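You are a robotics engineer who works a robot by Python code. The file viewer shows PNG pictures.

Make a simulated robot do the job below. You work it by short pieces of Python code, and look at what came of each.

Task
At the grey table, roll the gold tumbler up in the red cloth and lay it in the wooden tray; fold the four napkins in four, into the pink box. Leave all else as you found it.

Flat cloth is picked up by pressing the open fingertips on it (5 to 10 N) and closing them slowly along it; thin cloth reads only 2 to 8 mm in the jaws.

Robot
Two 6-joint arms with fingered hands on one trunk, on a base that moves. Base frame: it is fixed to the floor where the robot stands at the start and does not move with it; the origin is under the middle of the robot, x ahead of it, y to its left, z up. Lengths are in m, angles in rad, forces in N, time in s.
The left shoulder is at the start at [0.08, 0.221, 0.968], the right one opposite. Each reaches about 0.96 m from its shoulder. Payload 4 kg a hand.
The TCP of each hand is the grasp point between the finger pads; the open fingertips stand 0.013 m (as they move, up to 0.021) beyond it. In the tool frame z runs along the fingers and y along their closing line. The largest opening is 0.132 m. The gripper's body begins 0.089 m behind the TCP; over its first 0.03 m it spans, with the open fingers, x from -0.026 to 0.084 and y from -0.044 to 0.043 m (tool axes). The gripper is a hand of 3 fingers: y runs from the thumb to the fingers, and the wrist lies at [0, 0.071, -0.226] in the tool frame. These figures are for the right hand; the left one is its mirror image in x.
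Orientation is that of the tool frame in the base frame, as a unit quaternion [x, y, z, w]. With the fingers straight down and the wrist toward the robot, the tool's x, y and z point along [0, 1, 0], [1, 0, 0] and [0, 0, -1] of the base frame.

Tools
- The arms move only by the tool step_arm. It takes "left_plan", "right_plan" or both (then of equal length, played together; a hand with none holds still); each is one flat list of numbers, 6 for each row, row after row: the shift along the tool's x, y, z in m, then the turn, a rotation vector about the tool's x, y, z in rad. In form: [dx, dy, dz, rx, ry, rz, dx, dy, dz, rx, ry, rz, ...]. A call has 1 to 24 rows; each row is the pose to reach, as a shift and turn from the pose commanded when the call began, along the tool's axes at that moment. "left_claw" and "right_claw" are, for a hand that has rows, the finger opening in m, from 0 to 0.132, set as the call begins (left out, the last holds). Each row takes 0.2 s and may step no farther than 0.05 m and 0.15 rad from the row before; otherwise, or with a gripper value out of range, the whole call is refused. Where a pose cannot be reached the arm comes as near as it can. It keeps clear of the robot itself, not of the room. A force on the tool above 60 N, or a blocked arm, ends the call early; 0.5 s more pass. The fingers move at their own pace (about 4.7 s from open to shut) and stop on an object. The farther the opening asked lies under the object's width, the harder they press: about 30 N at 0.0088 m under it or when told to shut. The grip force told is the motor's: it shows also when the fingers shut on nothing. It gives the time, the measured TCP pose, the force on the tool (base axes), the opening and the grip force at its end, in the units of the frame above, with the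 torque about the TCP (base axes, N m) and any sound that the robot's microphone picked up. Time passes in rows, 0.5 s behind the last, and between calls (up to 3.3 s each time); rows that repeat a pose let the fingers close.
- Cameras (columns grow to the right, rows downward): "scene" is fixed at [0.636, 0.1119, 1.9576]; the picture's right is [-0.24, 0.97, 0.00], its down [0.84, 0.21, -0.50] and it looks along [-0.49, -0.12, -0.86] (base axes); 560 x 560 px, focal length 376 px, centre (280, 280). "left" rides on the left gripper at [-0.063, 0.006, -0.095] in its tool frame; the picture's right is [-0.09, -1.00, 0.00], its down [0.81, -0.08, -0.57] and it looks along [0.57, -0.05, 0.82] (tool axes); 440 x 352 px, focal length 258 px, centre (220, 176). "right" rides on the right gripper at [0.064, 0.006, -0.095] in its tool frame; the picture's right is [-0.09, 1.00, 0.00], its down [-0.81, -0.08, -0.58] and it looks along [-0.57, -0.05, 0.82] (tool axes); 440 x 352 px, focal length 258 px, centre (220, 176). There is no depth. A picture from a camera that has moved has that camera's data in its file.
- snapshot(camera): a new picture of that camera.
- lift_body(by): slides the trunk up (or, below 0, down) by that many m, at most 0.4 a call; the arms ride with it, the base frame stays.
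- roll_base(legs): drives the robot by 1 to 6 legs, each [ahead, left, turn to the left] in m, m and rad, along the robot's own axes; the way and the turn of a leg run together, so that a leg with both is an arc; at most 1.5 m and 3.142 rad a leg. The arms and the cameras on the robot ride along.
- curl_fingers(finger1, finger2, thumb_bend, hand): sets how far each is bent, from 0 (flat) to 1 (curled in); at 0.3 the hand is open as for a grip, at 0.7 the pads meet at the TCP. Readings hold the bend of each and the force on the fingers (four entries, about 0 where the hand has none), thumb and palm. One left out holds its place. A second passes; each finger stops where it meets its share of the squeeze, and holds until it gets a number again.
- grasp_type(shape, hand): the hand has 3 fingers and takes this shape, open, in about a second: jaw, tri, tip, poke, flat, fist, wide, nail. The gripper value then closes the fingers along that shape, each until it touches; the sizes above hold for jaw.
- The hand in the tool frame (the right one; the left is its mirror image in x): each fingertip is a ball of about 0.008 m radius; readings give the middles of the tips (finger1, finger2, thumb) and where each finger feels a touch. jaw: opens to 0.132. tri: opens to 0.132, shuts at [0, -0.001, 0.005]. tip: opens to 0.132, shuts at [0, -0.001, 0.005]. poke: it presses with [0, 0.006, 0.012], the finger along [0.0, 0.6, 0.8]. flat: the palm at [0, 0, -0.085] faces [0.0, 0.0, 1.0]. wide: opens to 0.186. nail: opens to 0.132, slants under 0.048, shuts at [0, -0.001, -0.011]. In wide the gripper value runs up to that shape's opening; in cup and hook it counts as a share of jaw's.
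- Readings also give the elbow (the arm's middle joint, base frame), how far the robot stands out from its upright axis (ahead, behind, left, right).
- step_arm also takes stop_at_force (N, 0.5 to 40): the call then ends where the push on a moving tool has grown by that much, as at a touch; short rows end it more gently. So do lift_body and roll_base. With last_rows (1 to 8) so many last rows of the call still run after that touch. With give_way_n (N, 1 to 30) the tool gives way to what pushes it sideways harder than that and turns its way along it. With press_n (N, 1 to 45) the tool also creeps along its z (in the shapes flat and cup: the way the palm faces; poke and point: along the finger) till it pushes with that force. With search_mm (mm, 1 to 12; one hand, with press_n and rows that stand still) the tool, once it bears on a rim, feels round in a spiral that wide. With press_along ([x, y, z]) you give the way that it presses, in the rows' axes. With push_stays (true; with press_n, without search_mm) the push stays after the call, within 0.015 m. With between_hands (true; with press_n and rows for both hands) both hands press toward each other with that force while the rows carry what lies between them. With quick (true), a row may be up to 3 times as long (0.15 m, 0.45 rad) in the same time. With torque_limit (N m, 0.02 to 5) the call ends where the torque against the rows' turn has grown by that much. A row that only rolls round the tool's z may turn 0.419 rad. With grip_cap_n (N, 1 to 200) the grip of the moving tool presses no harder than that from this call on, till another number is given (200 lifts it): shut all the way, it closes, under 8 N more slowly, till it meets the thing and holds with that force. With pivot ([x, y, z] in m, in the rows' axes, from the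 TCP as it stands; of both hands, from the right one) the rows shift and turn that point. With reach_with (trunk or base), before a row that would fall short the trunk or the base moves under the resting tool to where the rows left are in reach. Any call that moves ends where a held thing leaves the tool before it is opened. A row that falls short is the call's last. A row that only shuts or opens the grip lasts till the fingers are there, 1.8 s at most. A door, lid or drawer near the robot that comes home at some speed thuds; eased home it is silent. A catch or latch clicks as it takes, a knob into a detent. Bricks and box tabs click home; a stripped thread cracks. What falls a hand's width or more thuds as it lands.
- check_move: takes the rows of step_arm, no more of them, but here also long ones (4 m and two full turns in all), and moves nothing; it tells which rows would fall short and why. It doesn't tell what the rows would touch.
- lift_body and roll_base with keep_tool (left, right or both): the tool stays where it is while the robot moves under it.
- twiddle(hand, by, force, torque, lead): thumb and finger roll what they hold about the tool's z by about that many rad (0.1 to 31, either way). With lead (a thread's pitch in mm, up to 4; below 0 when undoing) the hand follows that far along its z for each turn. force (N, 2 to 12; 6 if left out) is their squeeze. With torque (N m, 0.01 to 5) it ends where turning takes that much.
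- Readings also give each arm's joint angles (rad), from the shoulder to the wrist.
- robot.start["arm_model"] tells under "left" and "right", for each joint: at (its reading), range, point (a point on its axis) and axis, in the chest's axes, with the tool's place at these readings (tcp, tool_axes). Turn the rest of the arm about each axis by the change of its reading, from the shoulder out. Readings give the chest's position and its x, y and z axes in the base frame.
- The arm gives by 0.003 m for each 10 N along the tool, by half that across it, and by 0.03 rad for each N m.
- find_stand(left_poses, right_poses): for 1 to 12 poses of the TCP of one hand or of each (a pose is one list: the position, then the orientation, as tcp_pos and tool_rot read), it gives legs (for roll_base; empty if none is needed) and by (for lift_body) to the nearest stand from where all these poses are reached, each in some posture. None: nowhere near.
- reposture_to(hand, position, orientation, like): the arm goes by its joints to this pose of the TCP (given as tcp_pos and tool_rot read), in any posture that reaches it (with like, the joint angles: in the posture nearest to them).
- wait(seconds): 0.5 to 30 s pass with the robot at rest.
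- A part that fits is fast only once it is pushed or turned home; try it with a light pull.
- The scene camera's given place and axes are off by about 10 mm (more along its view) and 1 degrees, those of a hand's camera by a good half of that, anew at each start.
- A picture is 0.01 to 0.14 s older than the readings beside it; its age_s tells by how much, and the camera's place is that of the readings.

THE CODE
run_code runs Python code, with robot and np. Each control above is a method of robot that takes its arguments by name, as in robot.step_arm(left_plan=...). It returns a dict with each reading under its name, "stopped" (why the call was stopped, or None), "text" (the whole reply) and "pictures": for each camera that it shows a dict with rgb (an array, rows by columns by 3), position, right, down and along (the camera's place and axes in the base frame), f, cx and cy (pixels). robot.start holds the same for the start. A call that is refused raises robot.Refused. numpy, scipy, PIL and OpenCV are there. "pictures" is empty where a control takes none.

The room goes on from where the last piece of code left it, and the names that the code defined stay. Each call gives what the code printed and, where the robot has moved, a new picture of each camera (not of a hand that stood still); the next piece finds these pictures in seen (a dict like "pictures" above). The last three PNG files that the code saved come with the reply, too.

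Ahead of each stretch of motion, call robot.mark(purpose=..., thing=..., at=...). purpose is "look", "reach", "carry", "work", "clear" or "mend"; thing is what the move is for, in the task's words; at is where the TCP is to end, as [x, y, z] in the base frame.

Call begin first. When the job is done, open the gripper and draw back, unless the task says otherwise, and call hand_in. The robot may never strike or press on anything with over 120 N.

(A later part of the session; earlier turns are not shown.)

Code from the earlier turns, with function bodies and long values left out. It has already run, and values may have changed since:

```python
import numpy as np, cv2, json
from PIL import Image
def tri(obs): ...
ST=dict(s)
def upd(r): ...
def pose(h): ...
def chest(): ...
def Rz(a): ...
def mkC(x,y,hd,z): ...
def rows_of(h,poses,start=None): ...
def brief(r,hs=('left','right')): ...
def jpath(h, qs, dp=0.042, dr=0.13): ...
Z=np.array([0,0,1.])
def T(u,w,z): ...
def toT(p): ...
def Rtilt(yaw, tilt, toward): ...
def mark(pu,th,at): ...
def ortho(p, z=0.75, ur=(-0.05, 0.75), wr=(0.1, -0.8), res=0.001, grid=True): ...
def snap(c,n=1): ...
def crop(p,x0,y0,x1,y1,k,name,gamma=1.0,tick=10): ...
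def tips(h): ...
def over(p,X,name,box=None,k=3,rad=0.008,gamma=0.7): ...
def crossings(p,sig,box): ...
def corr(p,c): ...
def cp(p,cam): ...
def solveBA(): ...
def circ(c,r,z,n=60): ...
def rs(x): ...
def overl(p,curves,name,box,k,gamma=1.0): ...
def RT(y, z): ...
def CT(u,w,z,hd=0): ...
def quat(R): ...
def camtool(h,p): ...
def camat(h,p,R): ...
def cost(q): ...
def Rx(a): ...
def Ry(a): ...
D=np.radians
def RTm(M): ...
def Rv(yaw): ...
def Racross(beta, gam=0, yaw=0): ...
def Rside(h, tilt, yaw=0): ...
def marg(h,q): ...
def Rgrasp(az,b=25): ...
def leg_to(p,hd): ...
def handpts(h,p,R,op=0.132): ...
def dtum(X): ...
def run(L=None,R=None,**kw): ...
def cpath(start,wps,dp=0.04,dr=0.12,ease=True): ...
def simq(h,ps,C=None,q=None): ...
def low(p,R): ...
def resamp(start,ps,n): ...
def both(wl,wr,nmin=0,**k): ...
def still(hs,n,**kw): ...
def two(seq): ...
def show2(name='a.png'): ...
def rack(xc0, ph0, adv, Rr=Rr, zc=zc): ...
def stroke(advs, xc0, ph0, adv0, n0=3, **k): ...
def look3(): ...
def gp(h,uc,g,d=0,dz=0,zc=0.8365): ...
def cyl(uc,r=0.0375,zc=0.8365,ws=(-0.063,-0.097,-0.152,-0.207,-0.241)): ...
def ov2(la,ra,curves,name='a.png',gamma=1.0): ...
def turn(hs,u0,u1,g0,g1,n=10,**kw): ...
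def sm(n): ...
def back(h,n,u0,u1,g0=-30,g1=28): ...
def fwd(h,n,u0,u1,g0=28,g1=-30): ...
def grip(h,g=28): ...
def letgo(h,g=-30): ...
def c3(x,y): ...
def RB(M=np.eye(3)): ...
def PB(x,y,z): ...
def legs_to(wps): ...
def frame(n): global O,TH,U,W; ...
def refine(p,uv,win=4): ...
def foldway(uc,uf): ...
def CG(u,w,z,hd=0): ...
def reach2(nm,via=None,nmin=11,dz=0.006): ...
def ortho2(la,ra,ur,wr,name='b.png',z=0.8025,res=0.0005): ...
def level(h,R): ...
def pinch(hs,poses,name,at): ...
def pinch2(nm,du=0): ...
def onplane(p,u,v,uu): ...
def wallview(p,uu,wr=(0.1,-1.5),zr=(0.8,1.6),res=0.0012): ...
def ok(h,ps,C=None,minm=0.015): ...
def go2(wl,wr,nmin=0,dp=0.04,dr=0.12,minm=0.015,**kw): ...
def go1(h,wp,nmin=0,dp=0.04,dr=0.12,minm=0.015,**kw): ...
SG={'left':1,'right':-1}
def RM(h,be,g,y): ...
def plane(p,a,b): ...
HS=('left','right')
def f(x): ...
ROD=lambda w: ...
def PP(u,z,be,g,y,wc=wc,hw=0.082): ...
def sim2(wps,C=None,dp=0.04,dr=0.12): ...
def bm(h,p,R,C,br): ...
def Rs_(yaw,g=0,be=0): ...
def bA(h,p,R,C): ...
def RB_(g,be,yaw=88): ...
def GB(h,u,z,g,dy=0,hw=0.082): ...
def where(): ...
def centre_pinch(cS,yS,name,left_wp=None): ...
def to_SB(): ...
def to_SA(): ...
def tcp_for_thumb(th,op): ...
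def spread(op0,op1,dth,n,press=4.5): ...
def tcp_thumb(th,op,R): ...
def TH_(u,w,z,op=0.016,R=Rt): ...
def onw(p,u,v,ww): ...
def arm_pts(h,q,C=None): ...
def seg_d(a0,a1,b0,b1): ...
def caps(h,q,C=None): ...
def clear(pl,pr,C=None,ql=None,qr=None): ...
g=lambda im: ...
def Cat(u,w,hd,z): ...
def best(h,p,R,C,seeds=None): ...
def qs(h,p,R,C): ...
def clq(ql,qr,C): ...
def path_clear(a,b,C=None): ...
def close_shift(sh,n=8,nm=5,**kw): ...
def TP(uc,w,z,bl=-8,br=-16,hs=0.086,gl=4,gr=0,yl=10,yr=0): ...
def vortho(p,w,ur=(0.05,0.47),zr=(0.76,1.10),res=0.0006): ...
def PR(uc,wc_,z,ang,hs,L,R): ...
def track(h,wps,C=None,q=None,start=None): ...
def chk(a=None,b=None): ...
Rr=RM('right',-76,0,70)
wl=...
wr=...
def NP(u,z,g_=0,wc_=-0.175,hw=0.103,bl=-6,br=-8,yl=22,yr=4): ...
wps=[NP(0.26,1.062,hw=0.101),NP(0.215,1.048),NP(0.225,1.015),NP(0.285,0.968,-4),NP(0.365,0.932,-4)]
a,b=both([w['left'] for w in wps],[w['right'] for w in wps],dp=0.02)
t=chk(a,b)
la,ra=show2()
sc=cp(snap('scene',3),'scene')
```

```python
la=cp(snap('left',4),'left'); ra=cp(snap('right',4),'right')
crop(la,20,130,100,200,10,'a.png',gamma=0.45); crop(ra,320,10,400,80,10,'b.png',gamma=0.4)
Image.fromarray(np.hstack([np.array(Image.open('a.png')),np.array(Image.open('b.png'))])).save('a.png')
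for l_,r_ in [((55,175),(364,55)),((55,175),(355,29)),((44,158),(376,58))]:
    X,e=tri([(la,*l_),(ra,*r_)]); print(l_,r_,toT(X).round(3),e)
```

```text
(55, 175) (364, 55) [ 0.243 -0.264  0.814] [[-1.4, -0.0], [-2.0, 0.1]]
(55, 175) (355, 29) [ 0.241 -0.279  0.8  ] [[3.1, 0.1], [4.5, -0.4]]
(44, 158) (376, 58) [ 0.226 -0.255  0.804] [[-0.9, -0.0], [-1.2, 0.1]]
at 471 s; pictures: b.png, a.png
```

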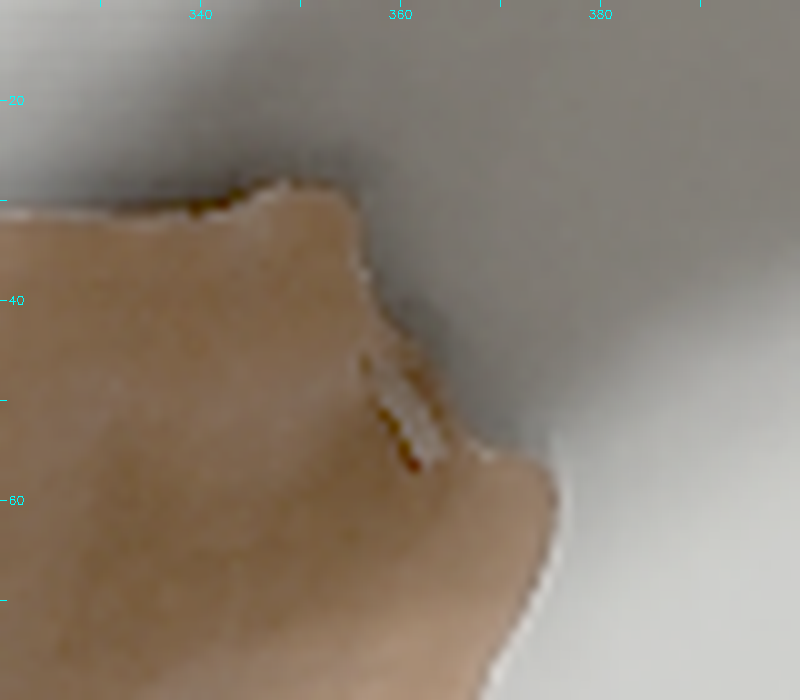

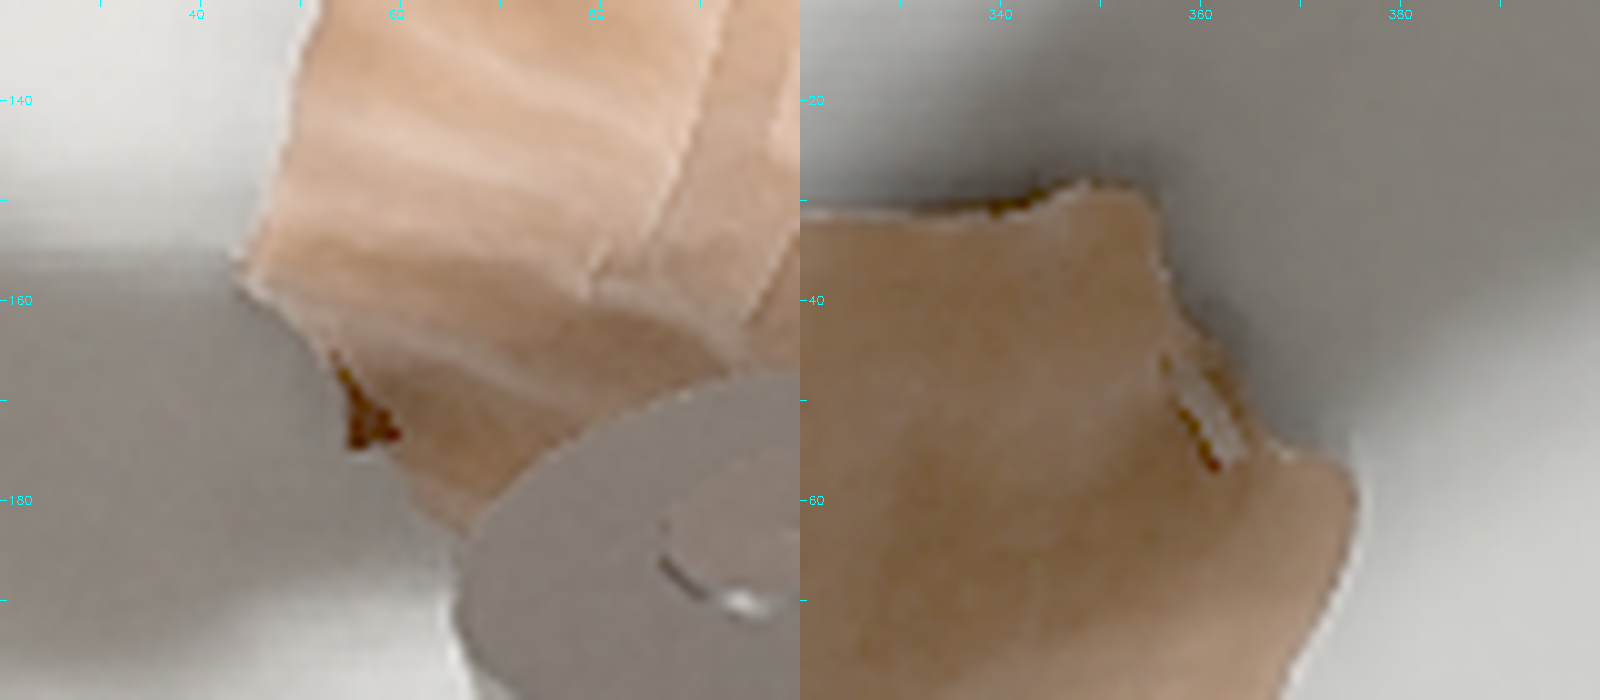

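```python
def LR(pl,pr,z,g_,bl=-6,br=-8,yl=20,yr=8): return {'left':(T(*pl,z),RM('left',bl,g_,yl)),'right':(T(*pr,z),RM('right',br,g_,yr))}
wps=[LR((0.335,-0.066),(0.325,-0.273),0.918,8),LR((0.29,-0.060),(0.273,-0.267),0.885,22),LR((0.262,-0.057),(0.243,-0.264),0.848,30),LR((0.254,-0.056),(0.234,-0.263),0.826,30)]
a,b=both([w['left'] for w in wps],[w['right'] for w in wps],dp=0.02,dr=0.08)
print(path_clear(a,b)); assert ok('left',a) and ok('right',b)
t=chk(a,b); assert 'every row' in t
mark('work','brown napkin',wps[-1]['right'][0])
r=run(L=a,R=b)
la,ra=show2(); sc=cp(snap('scene',3),'scene')
Image.fromarray(np.hstack([g(ortho(p,0.805,(0.16,0.44),(-0.0,-0.33),0.00057)) for p in(sc,la,ra)])).save('b.png')
```

```text
[0.115 0.107 0.1   0.092 0.085 0.078 0.073 0.069 0.068 0.068]
left n 10 err 0.0000 margin 0.20 maxdq 0.92 qend [ 0.12 -0.43  1.45 -2.52 -0.24 -0.46]
right n 10 err 0.0000 margin 0.72 maxdq 0.17 qend [-1.15 -0.04  1.13 -1.42 -1.07 -1.07]
every row is in reach
left fingertips at the last pose, as now bent (base frame): [[0.599, 0.248, 0.819], [0.607, 0.225, 0.818], [0.609, 0.24, 0.824]]
right fingertips at the last pose, as now bent (base frame): [[0.607, 0.018, 0.817], [0.606, 0.042, 0.821], [0.614, 0.03, 0.825]]
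t 474.0 stopped None base [0.2316, -0.0823, 0.108] chest [0.2342, -0.0818, 1.5519] {}
  left [0.6015, 0.2366, 0.825] [0.814, -0.517, 0.18, -0.193] F [0.8, 0.1, 0.4] open 0.0 grip 10.3 q [0.115, -0.428, 0.0, 1.449, -2.52, -0.248, -0.456]
  right [0.6057, 0.0294, 0.8259] [0.685, -0.678, 0.136, -0.23] F [-1.0, 0.0, -0.8] open 0.0 grip 10.4 q [-1.15, -0.038, 0.0, 1.129, -1.426, -1.072, -1.063]
at 474 s; pictures: scene, right, left, a.png, b.png
```

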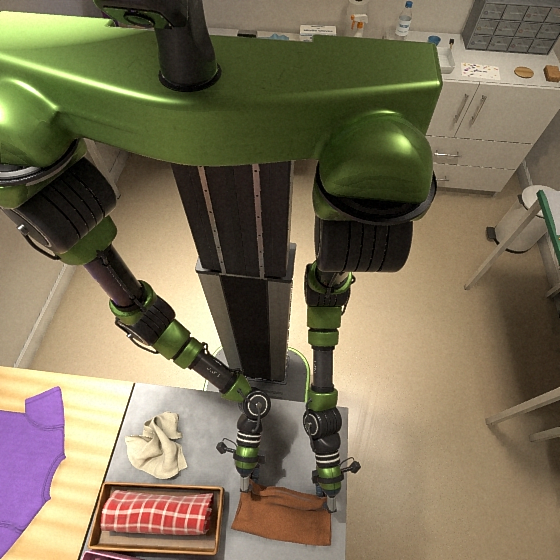

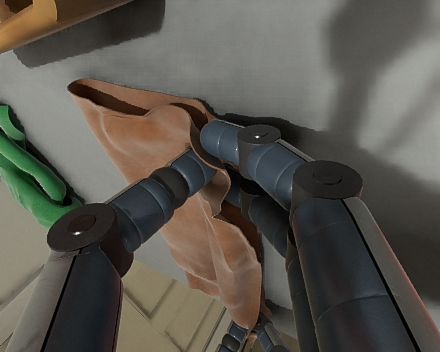

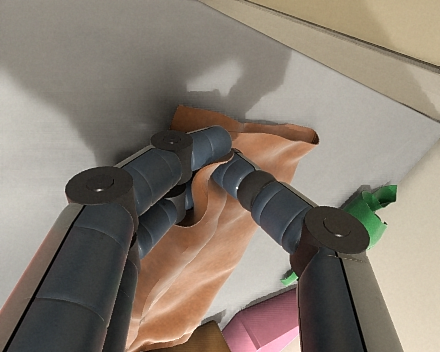

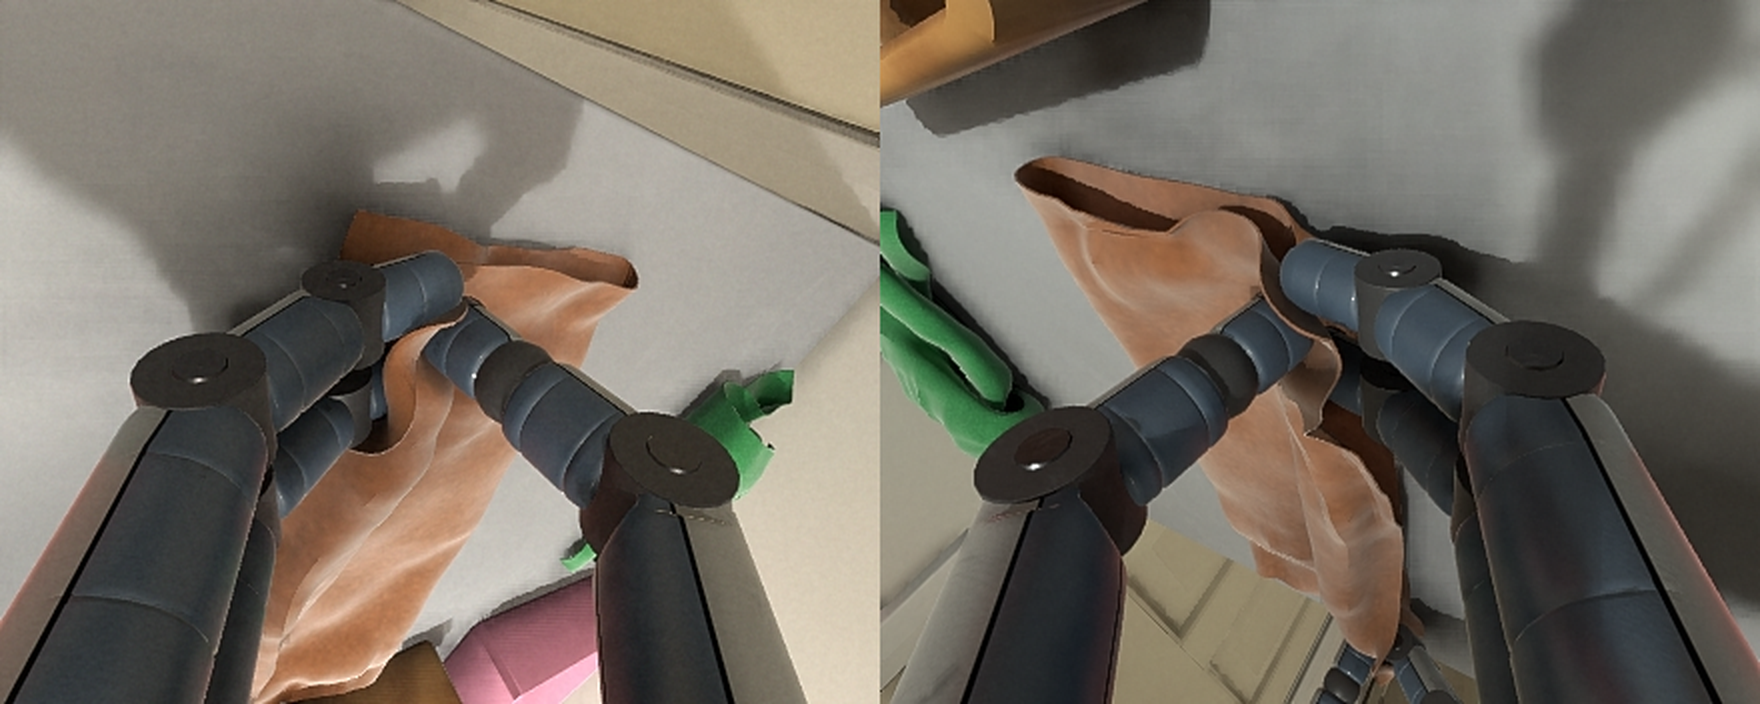

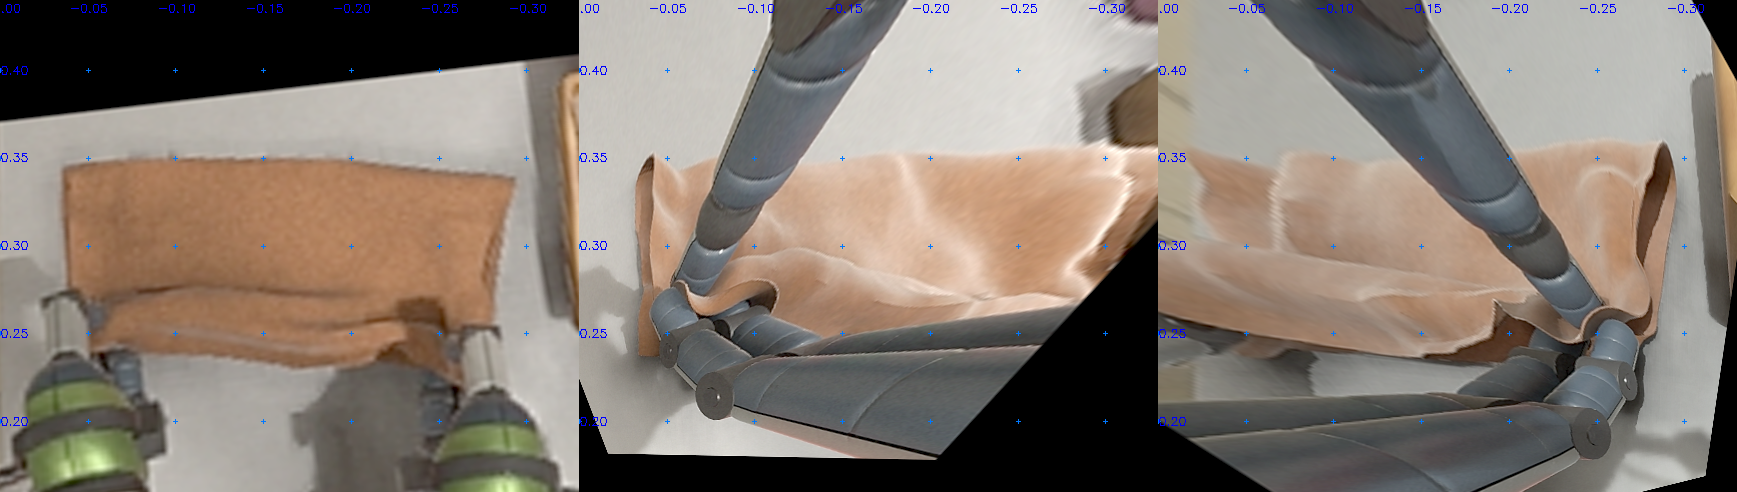

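```python
mark('clear','brown napkin',T(0.2,-0.263,0.85))
wps=[LR((0.252,-0.055),(0.232,-0.264),0.827,30),LR((0.235,-0.054),(0.215,-0.265),0.829,28),LR((0.222,-0.053),(0.202,-0.266),0.85,24)]
a,b=both([w['left'] for w in wps],[w['right'] for w in wps],dp=0.012,dr=0.05)
a=[pose('left')]*2+a; b=[pose('right')]*2+b
assert ok('left',a) and ok('right',b)
r=run(L=a,R=b,left_claw=0.028,right_claw=0.028)
la,ra=show2(); sc=cp(snap('scene',3),'scene')
Image.fromarray(np.hstack([g(ortho(p,0.805,(0.16,0.44),(-0.0,-0.33),0.00057)) for p in(sc,la,ra)])).save('b.png')
```

```text
left n 7 err 0.0000 margin 0.31 maxdq 0.47 qend [ 0.2  -0.52  1.64 -1.49 -0.06 -1.52]
right n 7 err 0.0000 margin 0.68 maxdq 0.07 qend [-1.19 -0.13  1.36 -1.23 -1.1  -1.25]
t 476.8 stopped None base [0.2316, -0.0822, 0.108] chest [0.2339, -0.082, 1.5522] {}
  left [0.5692, 0.2365, 0.8503] [0.824, -0.523, 0.154, -0.151] F [0.5, 0.0, -0.4] open 0.0283 grip 0.1 q [0.201, -0.525, 0.0, 1.648, -1.613, -0.052, -1.396]
  right [0.5729, 0.0227, 0.8495] [0.692, -0.688, 0.103, -0.193] F [-0.8, 0.2, -0.7] open 0.0297 grip 0.1 q [-1.194, -0.127, 0.0, 1.356, -1.23, -1.114, -1.251]
at 477 s; pictures: scene, right, left, a.png, b.png
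```

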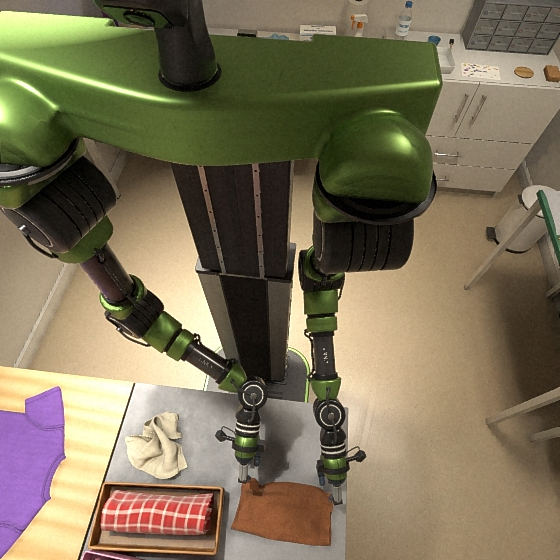

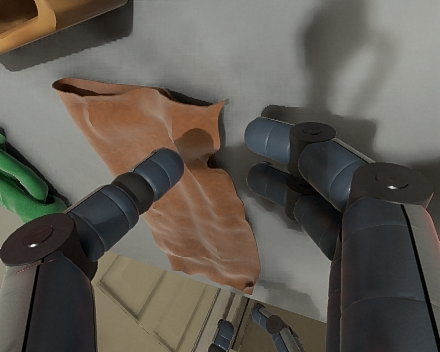

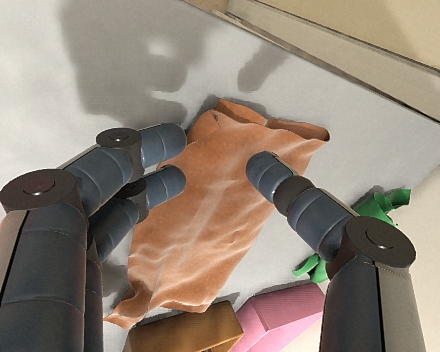

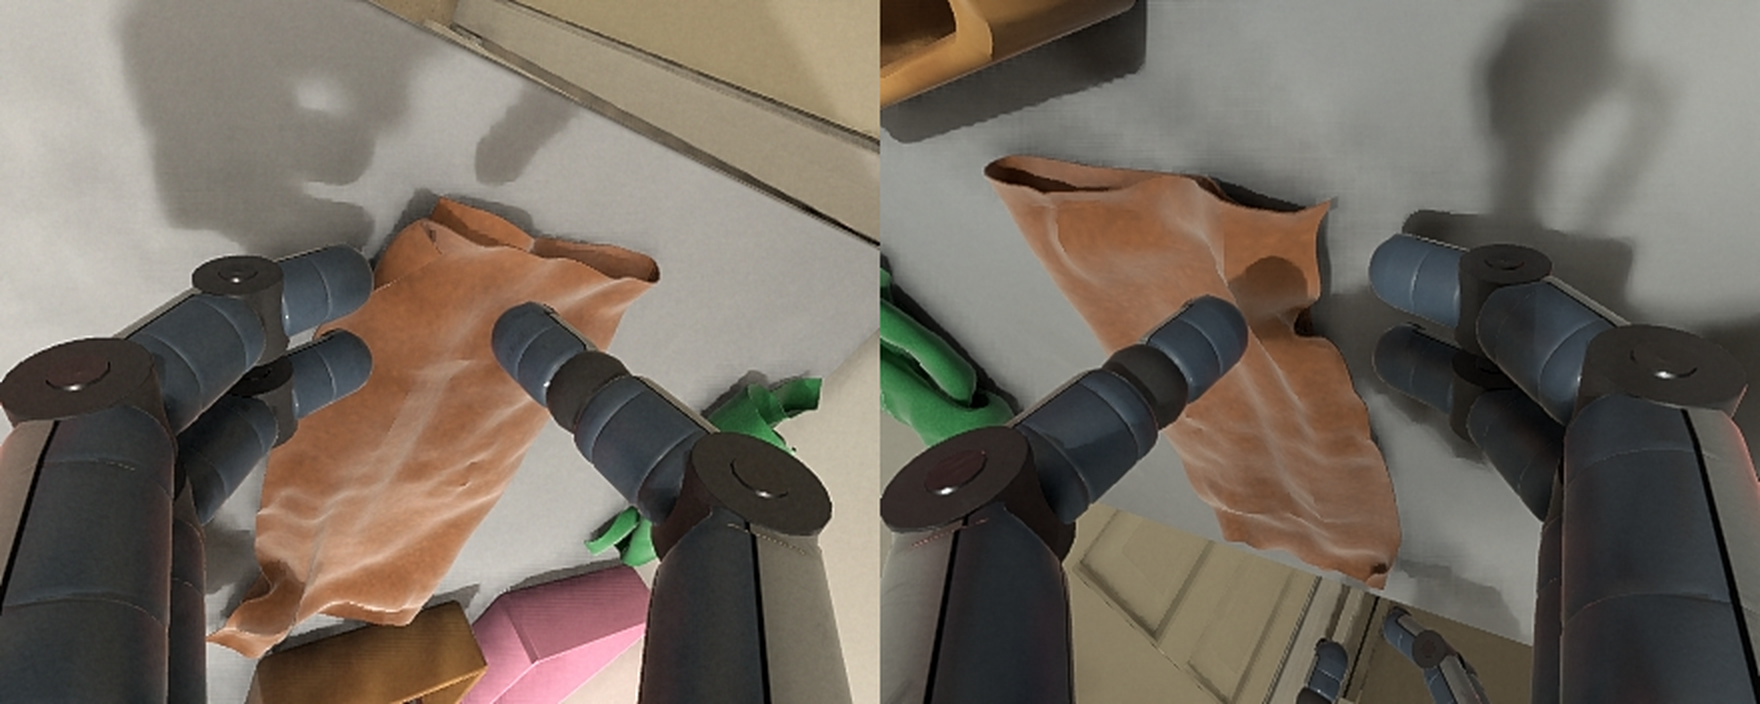

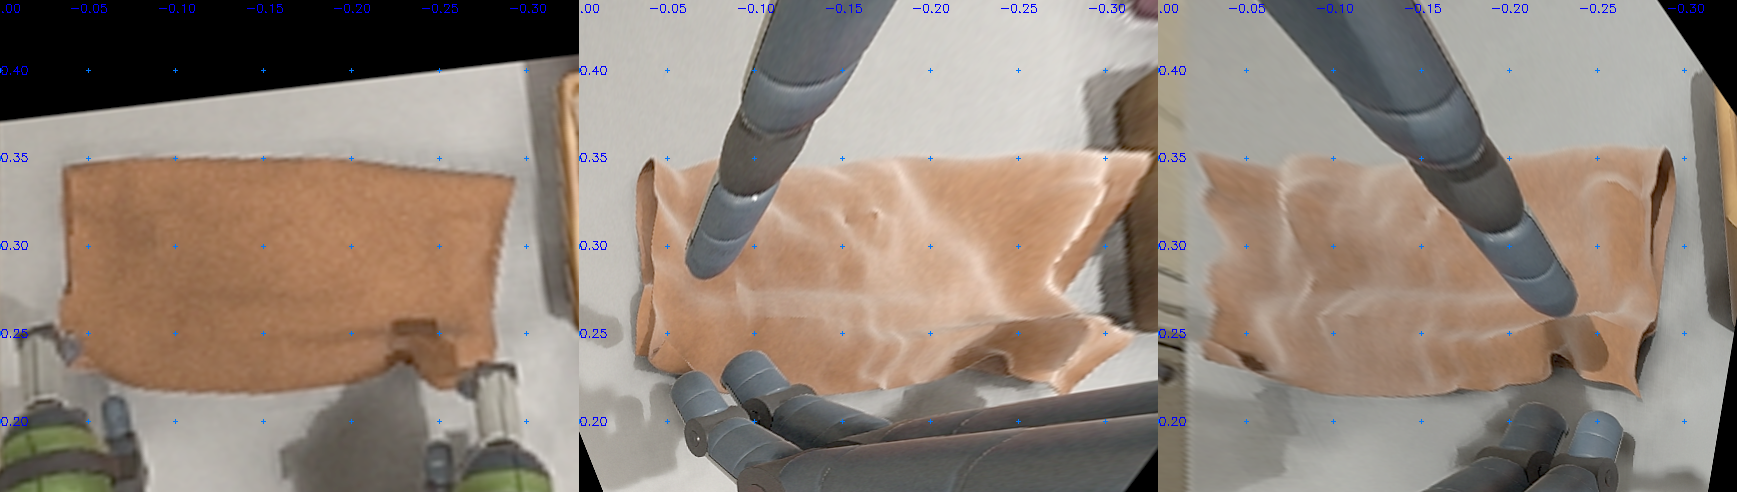

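```python
C1=(chest()[0]-Z*0.10,chest()[1])
cS=np.array([0.283,-0.16])
for y in (70,45,20,-5,-24):
    q,m=qs('right',T(*cS,0.815),RM('right',0,0,y),C1); print(y,round(m,2),q.round(2),end=' | ')
    for pl in [(T(0.17,-0.02,0.87),RM('left',-12,24,36)),(T(0.20,0.02,0.87),RM('left',-14,20,45)),(T(0.13,-0.05,0.87),RM('left',-12,20,30))]:
        ql,ml=qs('left',*pl,C1); print('%.2f %.3f'%(ml,clq(ql,q,C1)),end='; ')
    print()
```

```text
70 0.28 [-0.95  0.6   0.7  -0.56 -1.72 -0.94] | 0.23 0.074; 0.33 0.060; -1.00 0.048; 
45 0.45 [-0.97  0.48  0.92 -0.68 -1.55 -1.32] | 0.23 0.060; 0.33 0.049; -1.00 0.042; 
20 0.68 [-0.97  0.37  1.09 -0.7  -1.32 -1.69] | 0.23 0.061; 0.33 0.056; -1.00 0.043; 
-5 0.88 [-0.94  0.28  1.22 -0.58 -1.07 -2.12] | 0.23 0.076; 0.33 0.078; -1.00 0.051; 
-24 0.48 [-0.9   0.24  1.28 -0.38 -0.91 -2.52] | 0.23 0.095; 0.33 0.099; -1.00 0.058;
at 477 s; pictures: none, as the robot has not moved
```

```python
wl=[(T(0.215,-0.035,0.90),RM('left',-10,18,34)),(T(0.21,0.02,0.975),RM('left',-14,16,48))]
wr=[(T(0.225,-0.245,0.90),RM('right',-6,16,24)),(T(*cS,0.94),RM('right',0,0,68))]
a,b=both(wl,wr,dp=0.03,dr=0.10)
print(path_clear(a,b)); assert ok('left',a) and ok('right',b)
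t=chk(a,b); assert 'every row' in t
mark('reach','brown napkin',T(*cS,0.815))
r=run(L=a,R=b,right_claw=0.132)
r=upd(robot.lift_body(by=-0.10)); brief(r,HS); where()
print(ST['right_fingertips'],toT(tips('right')).round(4))
```

```text
[0.063 0.046 0.032 0.021 0.012 0.008 0.01  0.013 0.019 0.026 0.034 0.043 0.048]
left n 13 err 0.0000 margin 0.46 maxdq 0.52 qend [ 0.44 -0.57  2.11 -0.28 -0.55 -2.53]
right n 13 err 0.0000 margin 0.21 maxdq 0.11 qend [-0.95  0.56  0.86 -0.59 -1.8  -1.03]
left hand would fall short: row 8, 9, 10, 11, 12, 13 (row 8: the arm would meet the robot's body; short by 0.006 m and 0.017 rad; no clear posture reaches the last pose from here; it does with the base 0.071 m ahead and 0.071 to the left; it does with the tool turned by [-0.192, 0.157, -0.07] rad about the base axes; with reach_with the robot looks for a place from which the rows are in reach)
left fingertips at the last pose, as now bent (base frame): [[0.529, 0.299, 0.961], [0.547, 0.284, 0.967], [0.563, 0.327, 0.977]]
right fingertips at the last pose, as now bent (base frame): [[0.621, 0.1
Traceback (most recent call last):
  File "code214", line 5, in <module>
    t=chk(a,b); assert 'every row' in t
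                       ^^^^^^^^^^^^^^^^
AssertionError
at 477 s; pictures: scene
```

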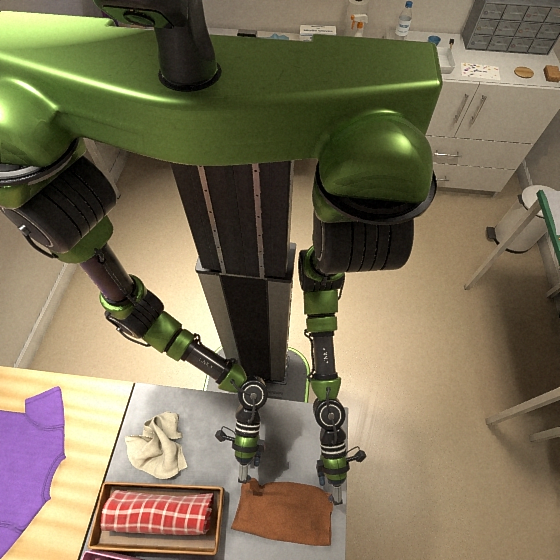

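```python
for pl in [(T(0.30,0.03,0.87),RM('left',-12,10,46)),(T(0.34,0.04,0.87),RM('left',-10,5,42)),(T(0.28,0.03,0.87),RM('left',-6,0,36))]:
    ql,ml=qs('left',*pl,C1); print(ql.round(2),round(ml,2),[round(clq(ql,qs('right',T(*cS,0.815),RM('right',0,0,y),C1)[0],C1),3) for y in (70,45,20,-24)])
wl=[(T(0.235,-0.03,0.90),RM('left',-8,14,30)),(T(0.30,0.035,0.975),RM('left',-8,4,40))]
wr=[(T(0.215,-0.265,0.89),RM('right',-6,18,16)),(T(0.25,-0.225,0.93),RM('right',-3,8,42)),(T(*cS,0.94),RM('right',0,0,68))]
a,b=both(wl,wr,dp=0.03,dr=0.10)
print(path_clear(a,b)); assert ok('left',a) and ok('right',b)
t=chk(a,b)
```

```text
[ 0.36 -0.28  1.94 -0.27 -0.8  -2.53] 0.47 [np.float64(-0.005), np.float64(-0.001), np.float64(0.018), np.float64(0.069)]
[ 0.37 -0.12  1.82 -0.17 -0.92 -2.67] 0.33 [np.float64(0.002), np.float64(0.012), np.float64(0.029), np.float64(0.077)]
[ 0.41 -0.21  1.94 -0.08 -1.03 -2.86] 0.14 [np.float64(0.009), np.float64(0.02), np.float64(0.042), np.float64(0.089)]
[0.072 0.064 0.055 0.045 0.035 0.026 0.019 0.014 0.01  0.008 0.005 0.001 0.   ]
left n 13 err 0.0000 margin 0.25 maxdq 0.92 qend [ 0.39 -0.2   1.93 -0.14 -0.96 -2.75]
right n 13 err 0.0000 margin 0.21 maxdq 0.12 qend [-0.95  0.56  0.86 -0.59 -1.8  -1.03]
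left hand would fall short: row 1, 2, 7 (row 1: the arm can't take that pose from this posture; short by 0.009 m and 0.035 rad; another posture of the arm reaches the last pose; with reach_with the robot looks for a place from which the rows are in reach)
left fingertips at the last pose, as now bent (base frame): [[0.614, 0.326, 0.967], [0.631, 0.309, 0.97], [0.653, 0.35, 0.973]]
right fingertips at the last pose, as now bent (base frame): [[0.621, 0.151, 0.935], [0.642, 0.162, 0.935], [0.653, 0.117, 0.936]]
at 477 s; pictures: scene
```

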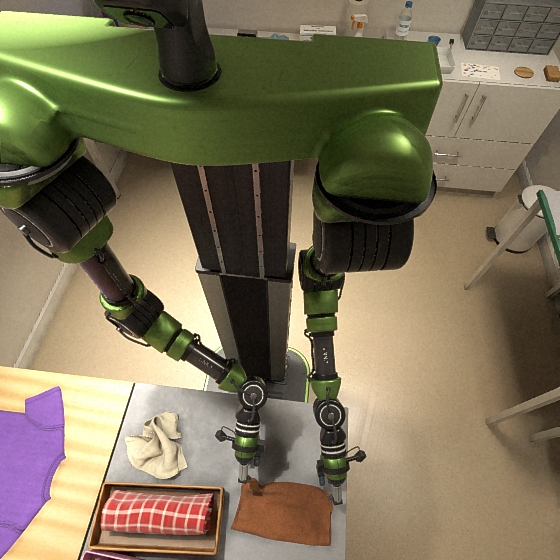

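```python
pr=(T(0.22,-0.37,0.89),RM('right',-14,10,4))
qr,mr=qs('right',*pr,C1); print(mr)
for y,w in ((82,-0.16),(60,-0.16),(40,-0.17),(15,-0.19),(-6,-0.21)):
    q,m=qs('left',T(0.283,w,0.815),RM('left',0,0,y),C1); print(y,round(m,2),q.round(2),round(clq(q,qr,C1),3))
for pl in [(T(0.30,0.12,0.87),RM('left',-6,0,55)),(T(0.33,0.12,0.87),RM('left',-10,0,56))]:
    ql,ml=qs('left',*pl,C1); print(ql.round(2),round(ml,2),[round(float(clq(ql,qs('right',T(*cS,0.815),RM('right',0,0,y),C1)[0],C1)),3) for y in (70,45,20,-24)])
```

```text
0.46687894180950096
82 0.31 [-0.33 -0.05  1.62 -0.69 -1.7  -1.42] 0.091
60 0.55 [-0.33 -0.12  1.7  -0.69 -1.46 -1.72] 0.09
40 0.77 [-0.34 -0.17  1.75 -0.62 -1.24 -2.  ] 0.091
15 0.58 [-0.33 -0.21  1.78 -0.44 -1.01 -2.42] 0.095
-6 0.13 [-0.31 -0.22  1.79 -0.17 -0.89 -2.87] 0.096
[ 0.55 -0.06  1.79 -0.22 -1.06 -2.65] 0.35 [0.06, 0.059, 0.072, 0.117]
[ 0.54 -0.    1.73 -0.18 -1.03 -2.6 ] 0.4 [0.057, 0.057, 0.07, 0.115]
at 477 s; pictures: none, as the robot has not moved
```

```python
wl=[(T(0.228,-0.075,0.875),RM('left',-6,23,32)),(T(0.255,-0.125,0.925),RM('left',-3,12,56)),(T(*cS,0.94),RM('left',0,0,76))]
wr=[(T(0.195,-0.30,0.90),RM('right',-10,20,6)),(T(0.22,-0.365,0.985),RM('right',-14,10,6))]
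a,b=both(wl,wr,dp=0.03,dr=0.09)
print(path_clear(a,b)); assert ok('left',a) and ok('right',b)
t=chk(a,b); assert 'every row' in t
mark('reach','brown napkin',T(*cS,0.815))
r=run(L=a,R=b,left_claw=0.132)
r=upd(robot.lift_body(by=-0.10)); brief(r,HS); where()
print(ST['left_fingertips'],toT(tips('left')).round(4))
```

```text
[0.071 0.06  0.053 0.048 0.045 0.043 0.044 0.048 0.056 0.065 0.076 0.086 0.092]
left n 13 err 0.0000 margin 0.31 maxdq 0.26 qend [-0.34 -0.07  1.72 -0.7  -1.69 -1.55]
right n 13 err 0.0000 margin 0.49 maxdq 0.09 qend [-0.69 -0.41  2.08 -0.54 -0.92 -2.12]
every row is in reach
left fingertips at the last pose, as now bent (base frame): [[0.627, 0.118, 0.935], [0.651, 0.115, 0.935], [0.645, 0.161, 0.936]]
right fingertips at the last pose, as now bent (base frame): [[0.583, -0.084, 0.973], [0.582, -0.061, 0.979], [0.626, -0.073, 0.985]]
t 480.4 stopped None base [0.2316, -0.0822, 0.108] chest [0.235, -0.0826, 1.5522] {}
  left [0.6421, 0.1371, 0.9398] [0.998, -0.065, -0.001, -0.001] F [0.1, -0.9, -0.1] open 0.1308 grip 0.1 q [-0.339, -0.077, 0.0, 1.73, -0.703, -1.696, -1.552]
  right [0.6035, -0.0739, 0.9845] [0.711, -0.687, -0.026, -0.146] F [-0.4, -1.1, -0.9] open 0.0297 grip 0.0 q [-0.689, -0.415, 0.0, 2.08, -0.543, -0.918, -2.121]
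t 482.3 stopped None base [0.2316, -0.0822, 0.108] chest [0.2347, -0.0826, 1.4527] {}
  left [0.6415, 0.1381, 0.8398] [0.998, -0.065, -0.001, -0.002] F [0.1, -1.1, 0.5] open 0.1308 grip 0.1 q [-0.337, -0.079, 0.0, 1.731, -0.703, -1.693, -1.552]
  right [0.6033, -0.0738, 0.8851] [0.711, -0.687, -0.025, -0.146] F [-0.5, -0.8, -0.8] open 0.0297 grip 0.1 q [-0.691, -0.415, 0.0, 2.08, -0.543, -0.92, -2.119]
stand [-0.1498 -0.331 ] -0.38 chest z 1.453 [[0.2827, -0.1591, 0.8398], [0.2205, -0.3652, 0.8851]]
[[-0.0118, 0.0744, 0.0051], [0.0124, 0.0736, 0.005], [-0.0003, -0.0751, 0.0044]] [[ 0.2532 -0.2284  0.8344]
 [ 0.2768 -0.2335  0.8345]
 [ 0.3006 -0.0861  0.8357]]
at 482 s; pictures: scene, right, left
```

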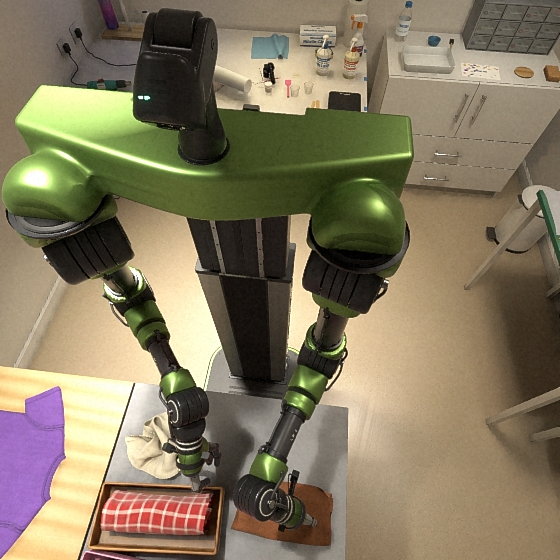

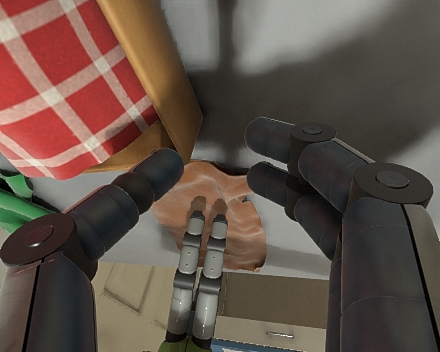

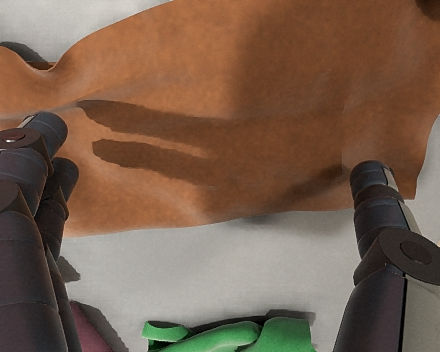

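```python
def spin(h,c0,c1,y0,y1,n=16,z=0.8165,pn=4):
    R0_=level(h,RM(h,0,0,y0))
    r=run(**{h[0].upper():[(T(*c0,z+0.008),R0_),(T(*c0,z),R0_)]})
    r=still([h],3,press_n=pn); print(toT(tips(h)).round(4).tolist())
    zz=pose(h)[0][2]; pl=[]
    for i in range(1,n+1):
        s=i/n; s=0.25*(1-np.cos(np.pi*s))+0.5*s; k=np.clip((s-0.35)/0.65,0,1); k=k*k*(3-2*k)
        pl.append((T(*(np.array(c0)*(1-k)+np.array(c1)*k),zz),Rz(SG[h]*D(y1-y0)*s)@R0_))
    assert ok(h,pl)
    return run(**{h[0].upper():pl},press_n=pn)
print(SG)
mark('work','brown napkin',T(0.283,-0.222,0.815))
r=spin('left',cS,(0.283,-0.222),76,-8)
la,ra=show2(); sc=cp(snap('scene',3),'scene')
Image.fromarray(np.hstack([g(ortho(p,0.805,(0.12,0.46),(-0.08,-0.35),0.0005)) for p in(sc,la,ra)])).save('b.png')
```

```text
{'left': 1, 'right': -1}
t 483.2 stopped None base [0.2316, -0.0822, 0.108] chest [0.2349, -0.0826, 1.4526] {}
  left [0.6425, 0.1372, 0.8163] [0.998, -0.065, 0.0, 0.003] F [0.1, -0.9, 0.3] open 0.1308 grip 0.2 q [-0.333, -0.073, 0.0, 1.658, -0.691, -1.639, -1.51]
t 484.3 stopped None base [0.2316, -0.0822, 0.108] chest [0.2347, -0.0827, 1.4527] {}
  left [0.6424, 0.1366, 0.8136] [0.998, -0.065, 0.0, 0.002] F [0.1, -0.9, 2.5] open 0.1308 grip 0.2 q [-0.337, -0.073, 0.0, 1.649, -0.693, -1.634, -1.501]
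[[0.2539, -0.23, 0.8088], [0.2776, -0.2351, 0.8089], [0.3013, -0.0878, 0.8089]]
left n 16 err 0.0000 margin 0.12 maxdq 0.10 qend [-0.34 -0.21  1.78 -0.17 -0.89 -2.88]
t 488.1 stopped None base [0.2316, -0.0823, 0.108] chest [0.2343, -0.0828, 1.4526] {}
  left [0.6495, 0.0759, 0.8137] [-0.7, 0.714, 0.001, 0.0] F [-0.5, 0.7, 3.0] open 0.1316 grip 0.0 q [-0.344, -0.216, 0.0, 1.785, -0.176, -0.89, -2.868]
at 488 s; pictures: scene, left, a.png, b.png
```

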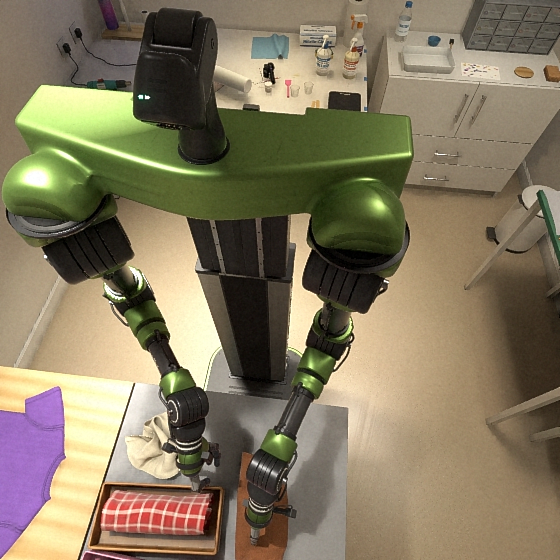

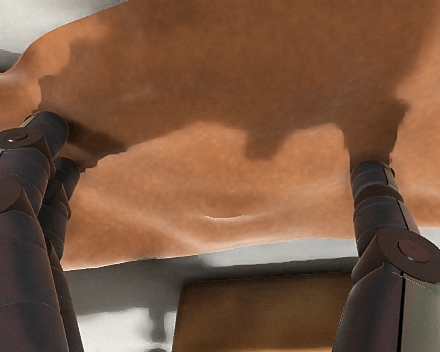

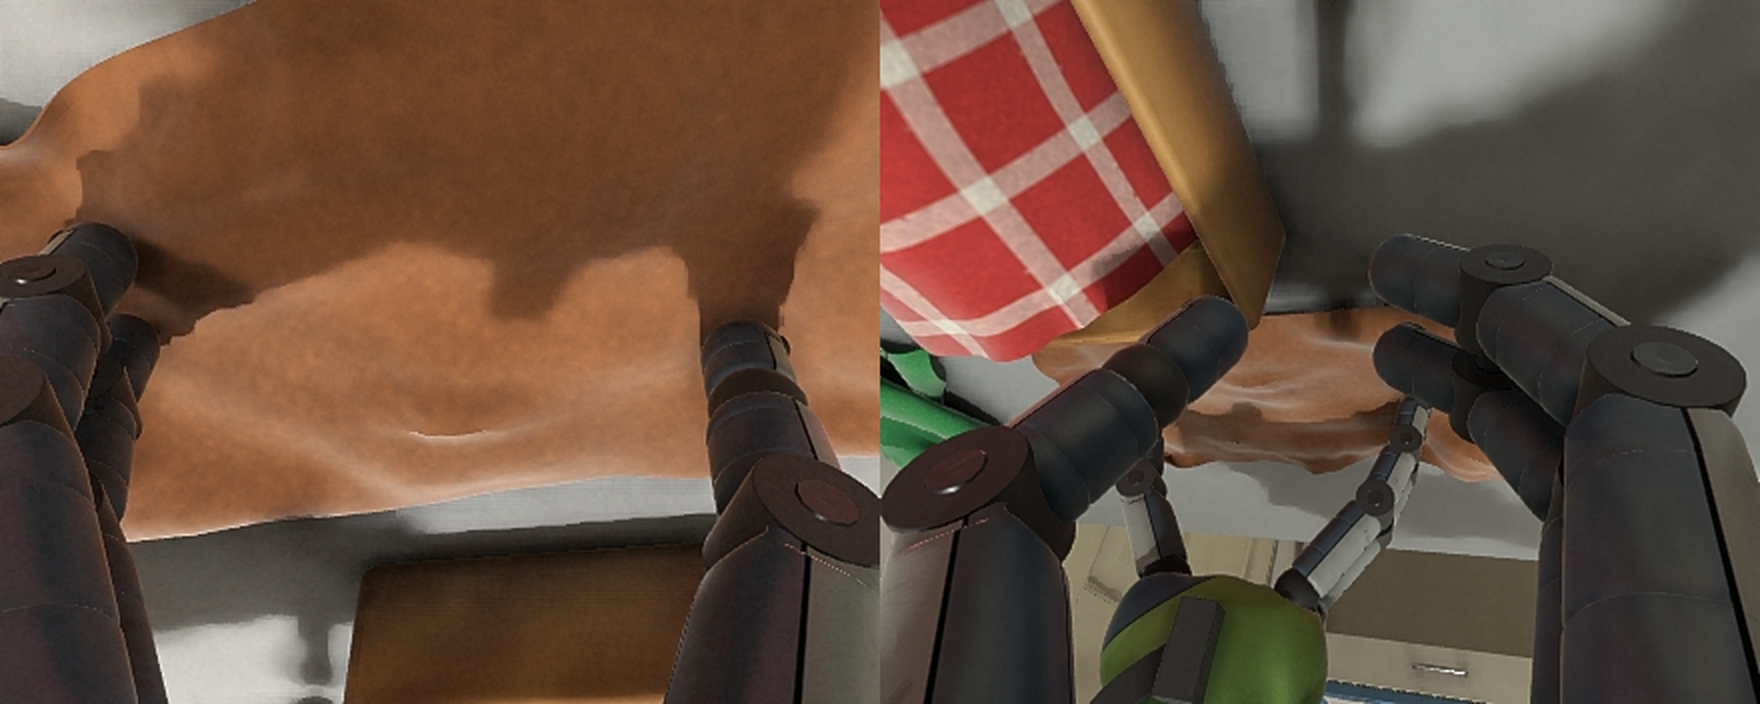

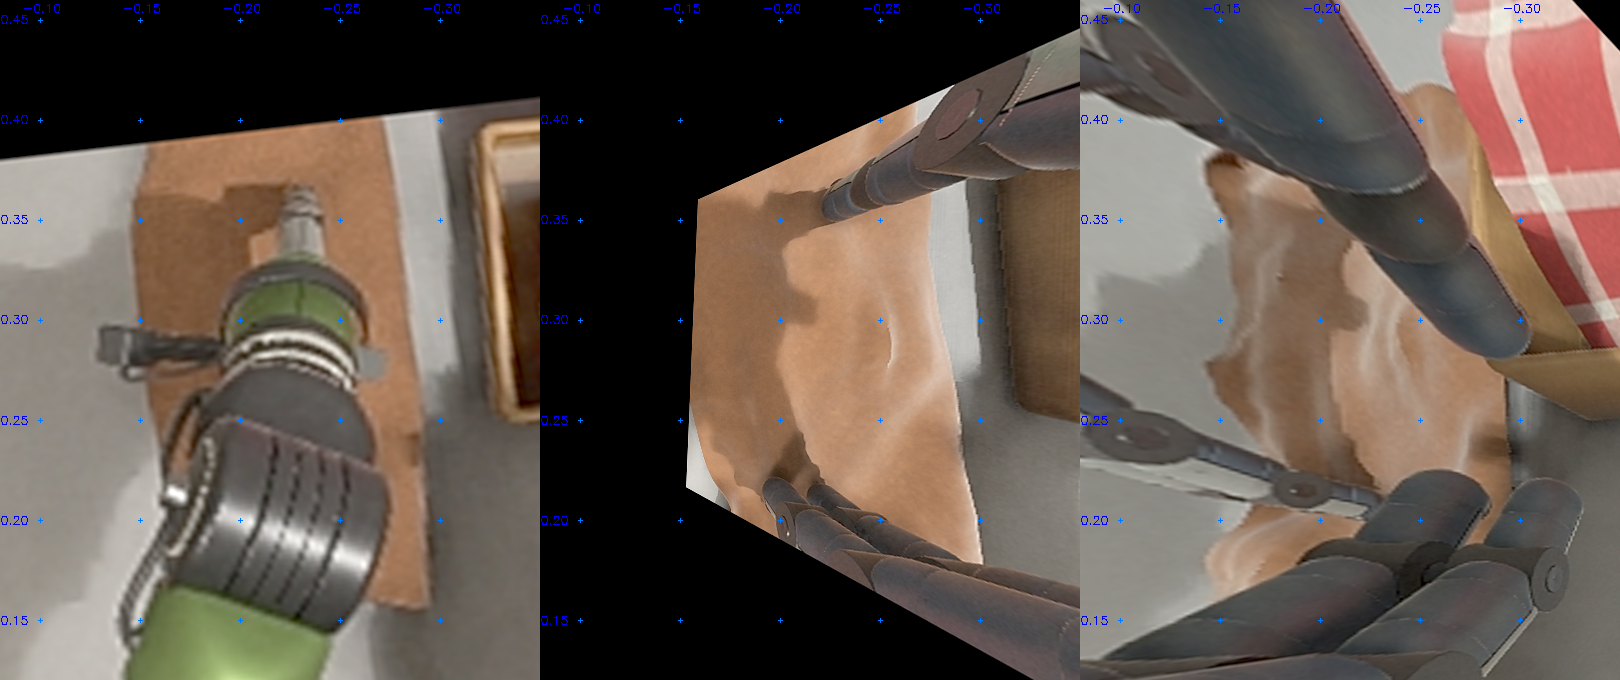

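```python
def CP(c,ang,z,hw=0.04,be=-5,g_=0,sp=0):
    d=np.array([-np.sin(D(ang)),np.cos(D(ang))])*hw
    return {'left':(T(c[0]+d[0],c[1]+d[1],z),RM('left',be,g_,ang-sp)),'right':(T(c[0]-d[0],c[1]-d[1],z),RM('right',be,g_,-ang-sp))}
C=chest()
for hw in (0.036,0.04):
  for be in (-4,-6,-8):
    P=CP((0.283,-0.22),5,0.815,hw,be); ql,ml=qs('left',*P['left'],C); qr,mr=qs('right',*P['right'],C); print(hw,be,round(ml,2),round(mr,2),round(clq(ql,qr,C),3))
P=CP((0.283,-0.22),5,0.85,0.04,-6)
wl=[(T(0.283,-0.218,0.835),RM('left',0,0,-7)),(T(0.28,-0.195,0.85),RM('left',-4,0,0)),P['left']]
wr=[(T(0.245,-0.32,0.895),RM('right',-11,5,0)),P['right']]
a,b=both(wl,wr,dp=0.02,dr=0.08,nmin=12)
print(path_clear(a,b)); assert ok('left',a) and ok('right',b)
t=chk(a,b)
```

```text
0.036 -4 0.27 0.7 -0.014
0.036 -6 0.23 0.69 -0.002
0.036 -8 0.2 0.68 0.01
0.04 -4 0.25 0.69 -0.006
0.04 -6 0.22 0.68 0.006
0.04 -8 0.18 0.67 0.018
[0.07  0.058 0.048 0.041 0.034 0.028 0.024 0.019 0.015 0.01  0.007 0.006]
left n 12 err 0.0000 margin 0.13 maxdq 0.02 qend [-0.18 -0.27  1.93 -0.11 -0.96 -2.8 ]
right n 12 err 0.0000 margin 0.50 maxdq 0.06 qend [-0.74  0.02  1.64 -0.38 -1.07 -2.37]
every row is in reach
left fingertips at the last pose, as now bent (base frame): [[0.566, 0.114, 0.842], [0.57, 0.09, 0.844], [0.714, 0.131, 0.844]]
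right fingertips at the last pose, as now bent (base frame): [[0.638, 0.023, 0.844], [0.633, 0.047, 0.847], [0.68, 0.044, 0.847]]
at 488 s; pictures: scene
```

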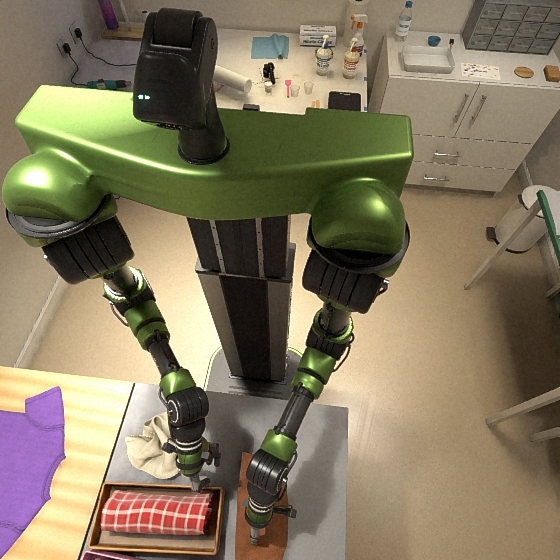

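```python
P=CP((0.283,-0.225),5,0.85,0.041,-6)
mark('reach','brown napkin',P['right'][0]-Z*0.035)
r=run(L=[(pose('left')[0]+Z*0.012,pose('left')[1]),(pose('left')[0]+Z*0.022,pose('left')[1])])
wl=[(T(0.28,-0.195,0.85),RM('left',-4,0,0)),P['left']]
wr=[(T(0.245,-0.32,0.895),RM('right',-11,5,0)),P['right']]
a,b=both(wl,wr,dp=0.02,dr=0.08,nmin=13)
assert ok('left',a) and ok('right',b)
r=run(L=a,R=b,left_claw=0.04,right_claw=0.04)
la,ra=show2(); sc=cp(snap('scene',3),'scene')
Image.fromarray(np.hstack([g(ortho(p,0.806,(0.12,0.46),(-0.08,-0.35),0.0005)) for p in(sc,la,ra)])).save('b.png')
```

```text
t 488.9 stopped None base [0.2316, -0.0822, 0.108] chest [0.2344, -0.0826, 1.4526] {}
  left [0.6485, 0.0765, 0.8341] [-0.7, 0.714, 0.001, 0.0] F [0.1, 0.1, 0.0] open 0.1319 grip 0.1 q [-0.344, -0.225, 0.0, 1.852, -0.168, -0.948, -2.882]
left n 13 err 0.0000 margin 0.12 maxdq 0.02 qend [-0.2  -0.27  1.93 -0.13 -0.97 -2.78]
right n 13 err 0.0000 margin 0.50 maxdq 0.05 qend [-0.73  0.01  1.66 -0.38 -1.07 -2.38]
t 492.1 stopped None base [0.2316, -0.0822, 0.108] chest [0.2351, -0.0818, 1.4526] {}
  left [0.642, 0.1128, 0.8496] [0.773, -0.632, 0.044, 0.033] F [0.3, 0.1, 0.2] open 0.0395 grip 0.0 q [-0.195, -0.276, 0.0, 1.936, -0.122, -0.96, -2.786]
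  right [0.658, 0.0331, 0.8507] [0.772, -0.634, -0.04, -0.036] F [0.0, -1.2, -0.1] open 0.0412 grip 0.0 q [-0.737, 0.003, 0.0, 1.67, -0.384, -1.065, -2.368]
at 492 s; pictures: scene, right, left, a.png, b.png
```

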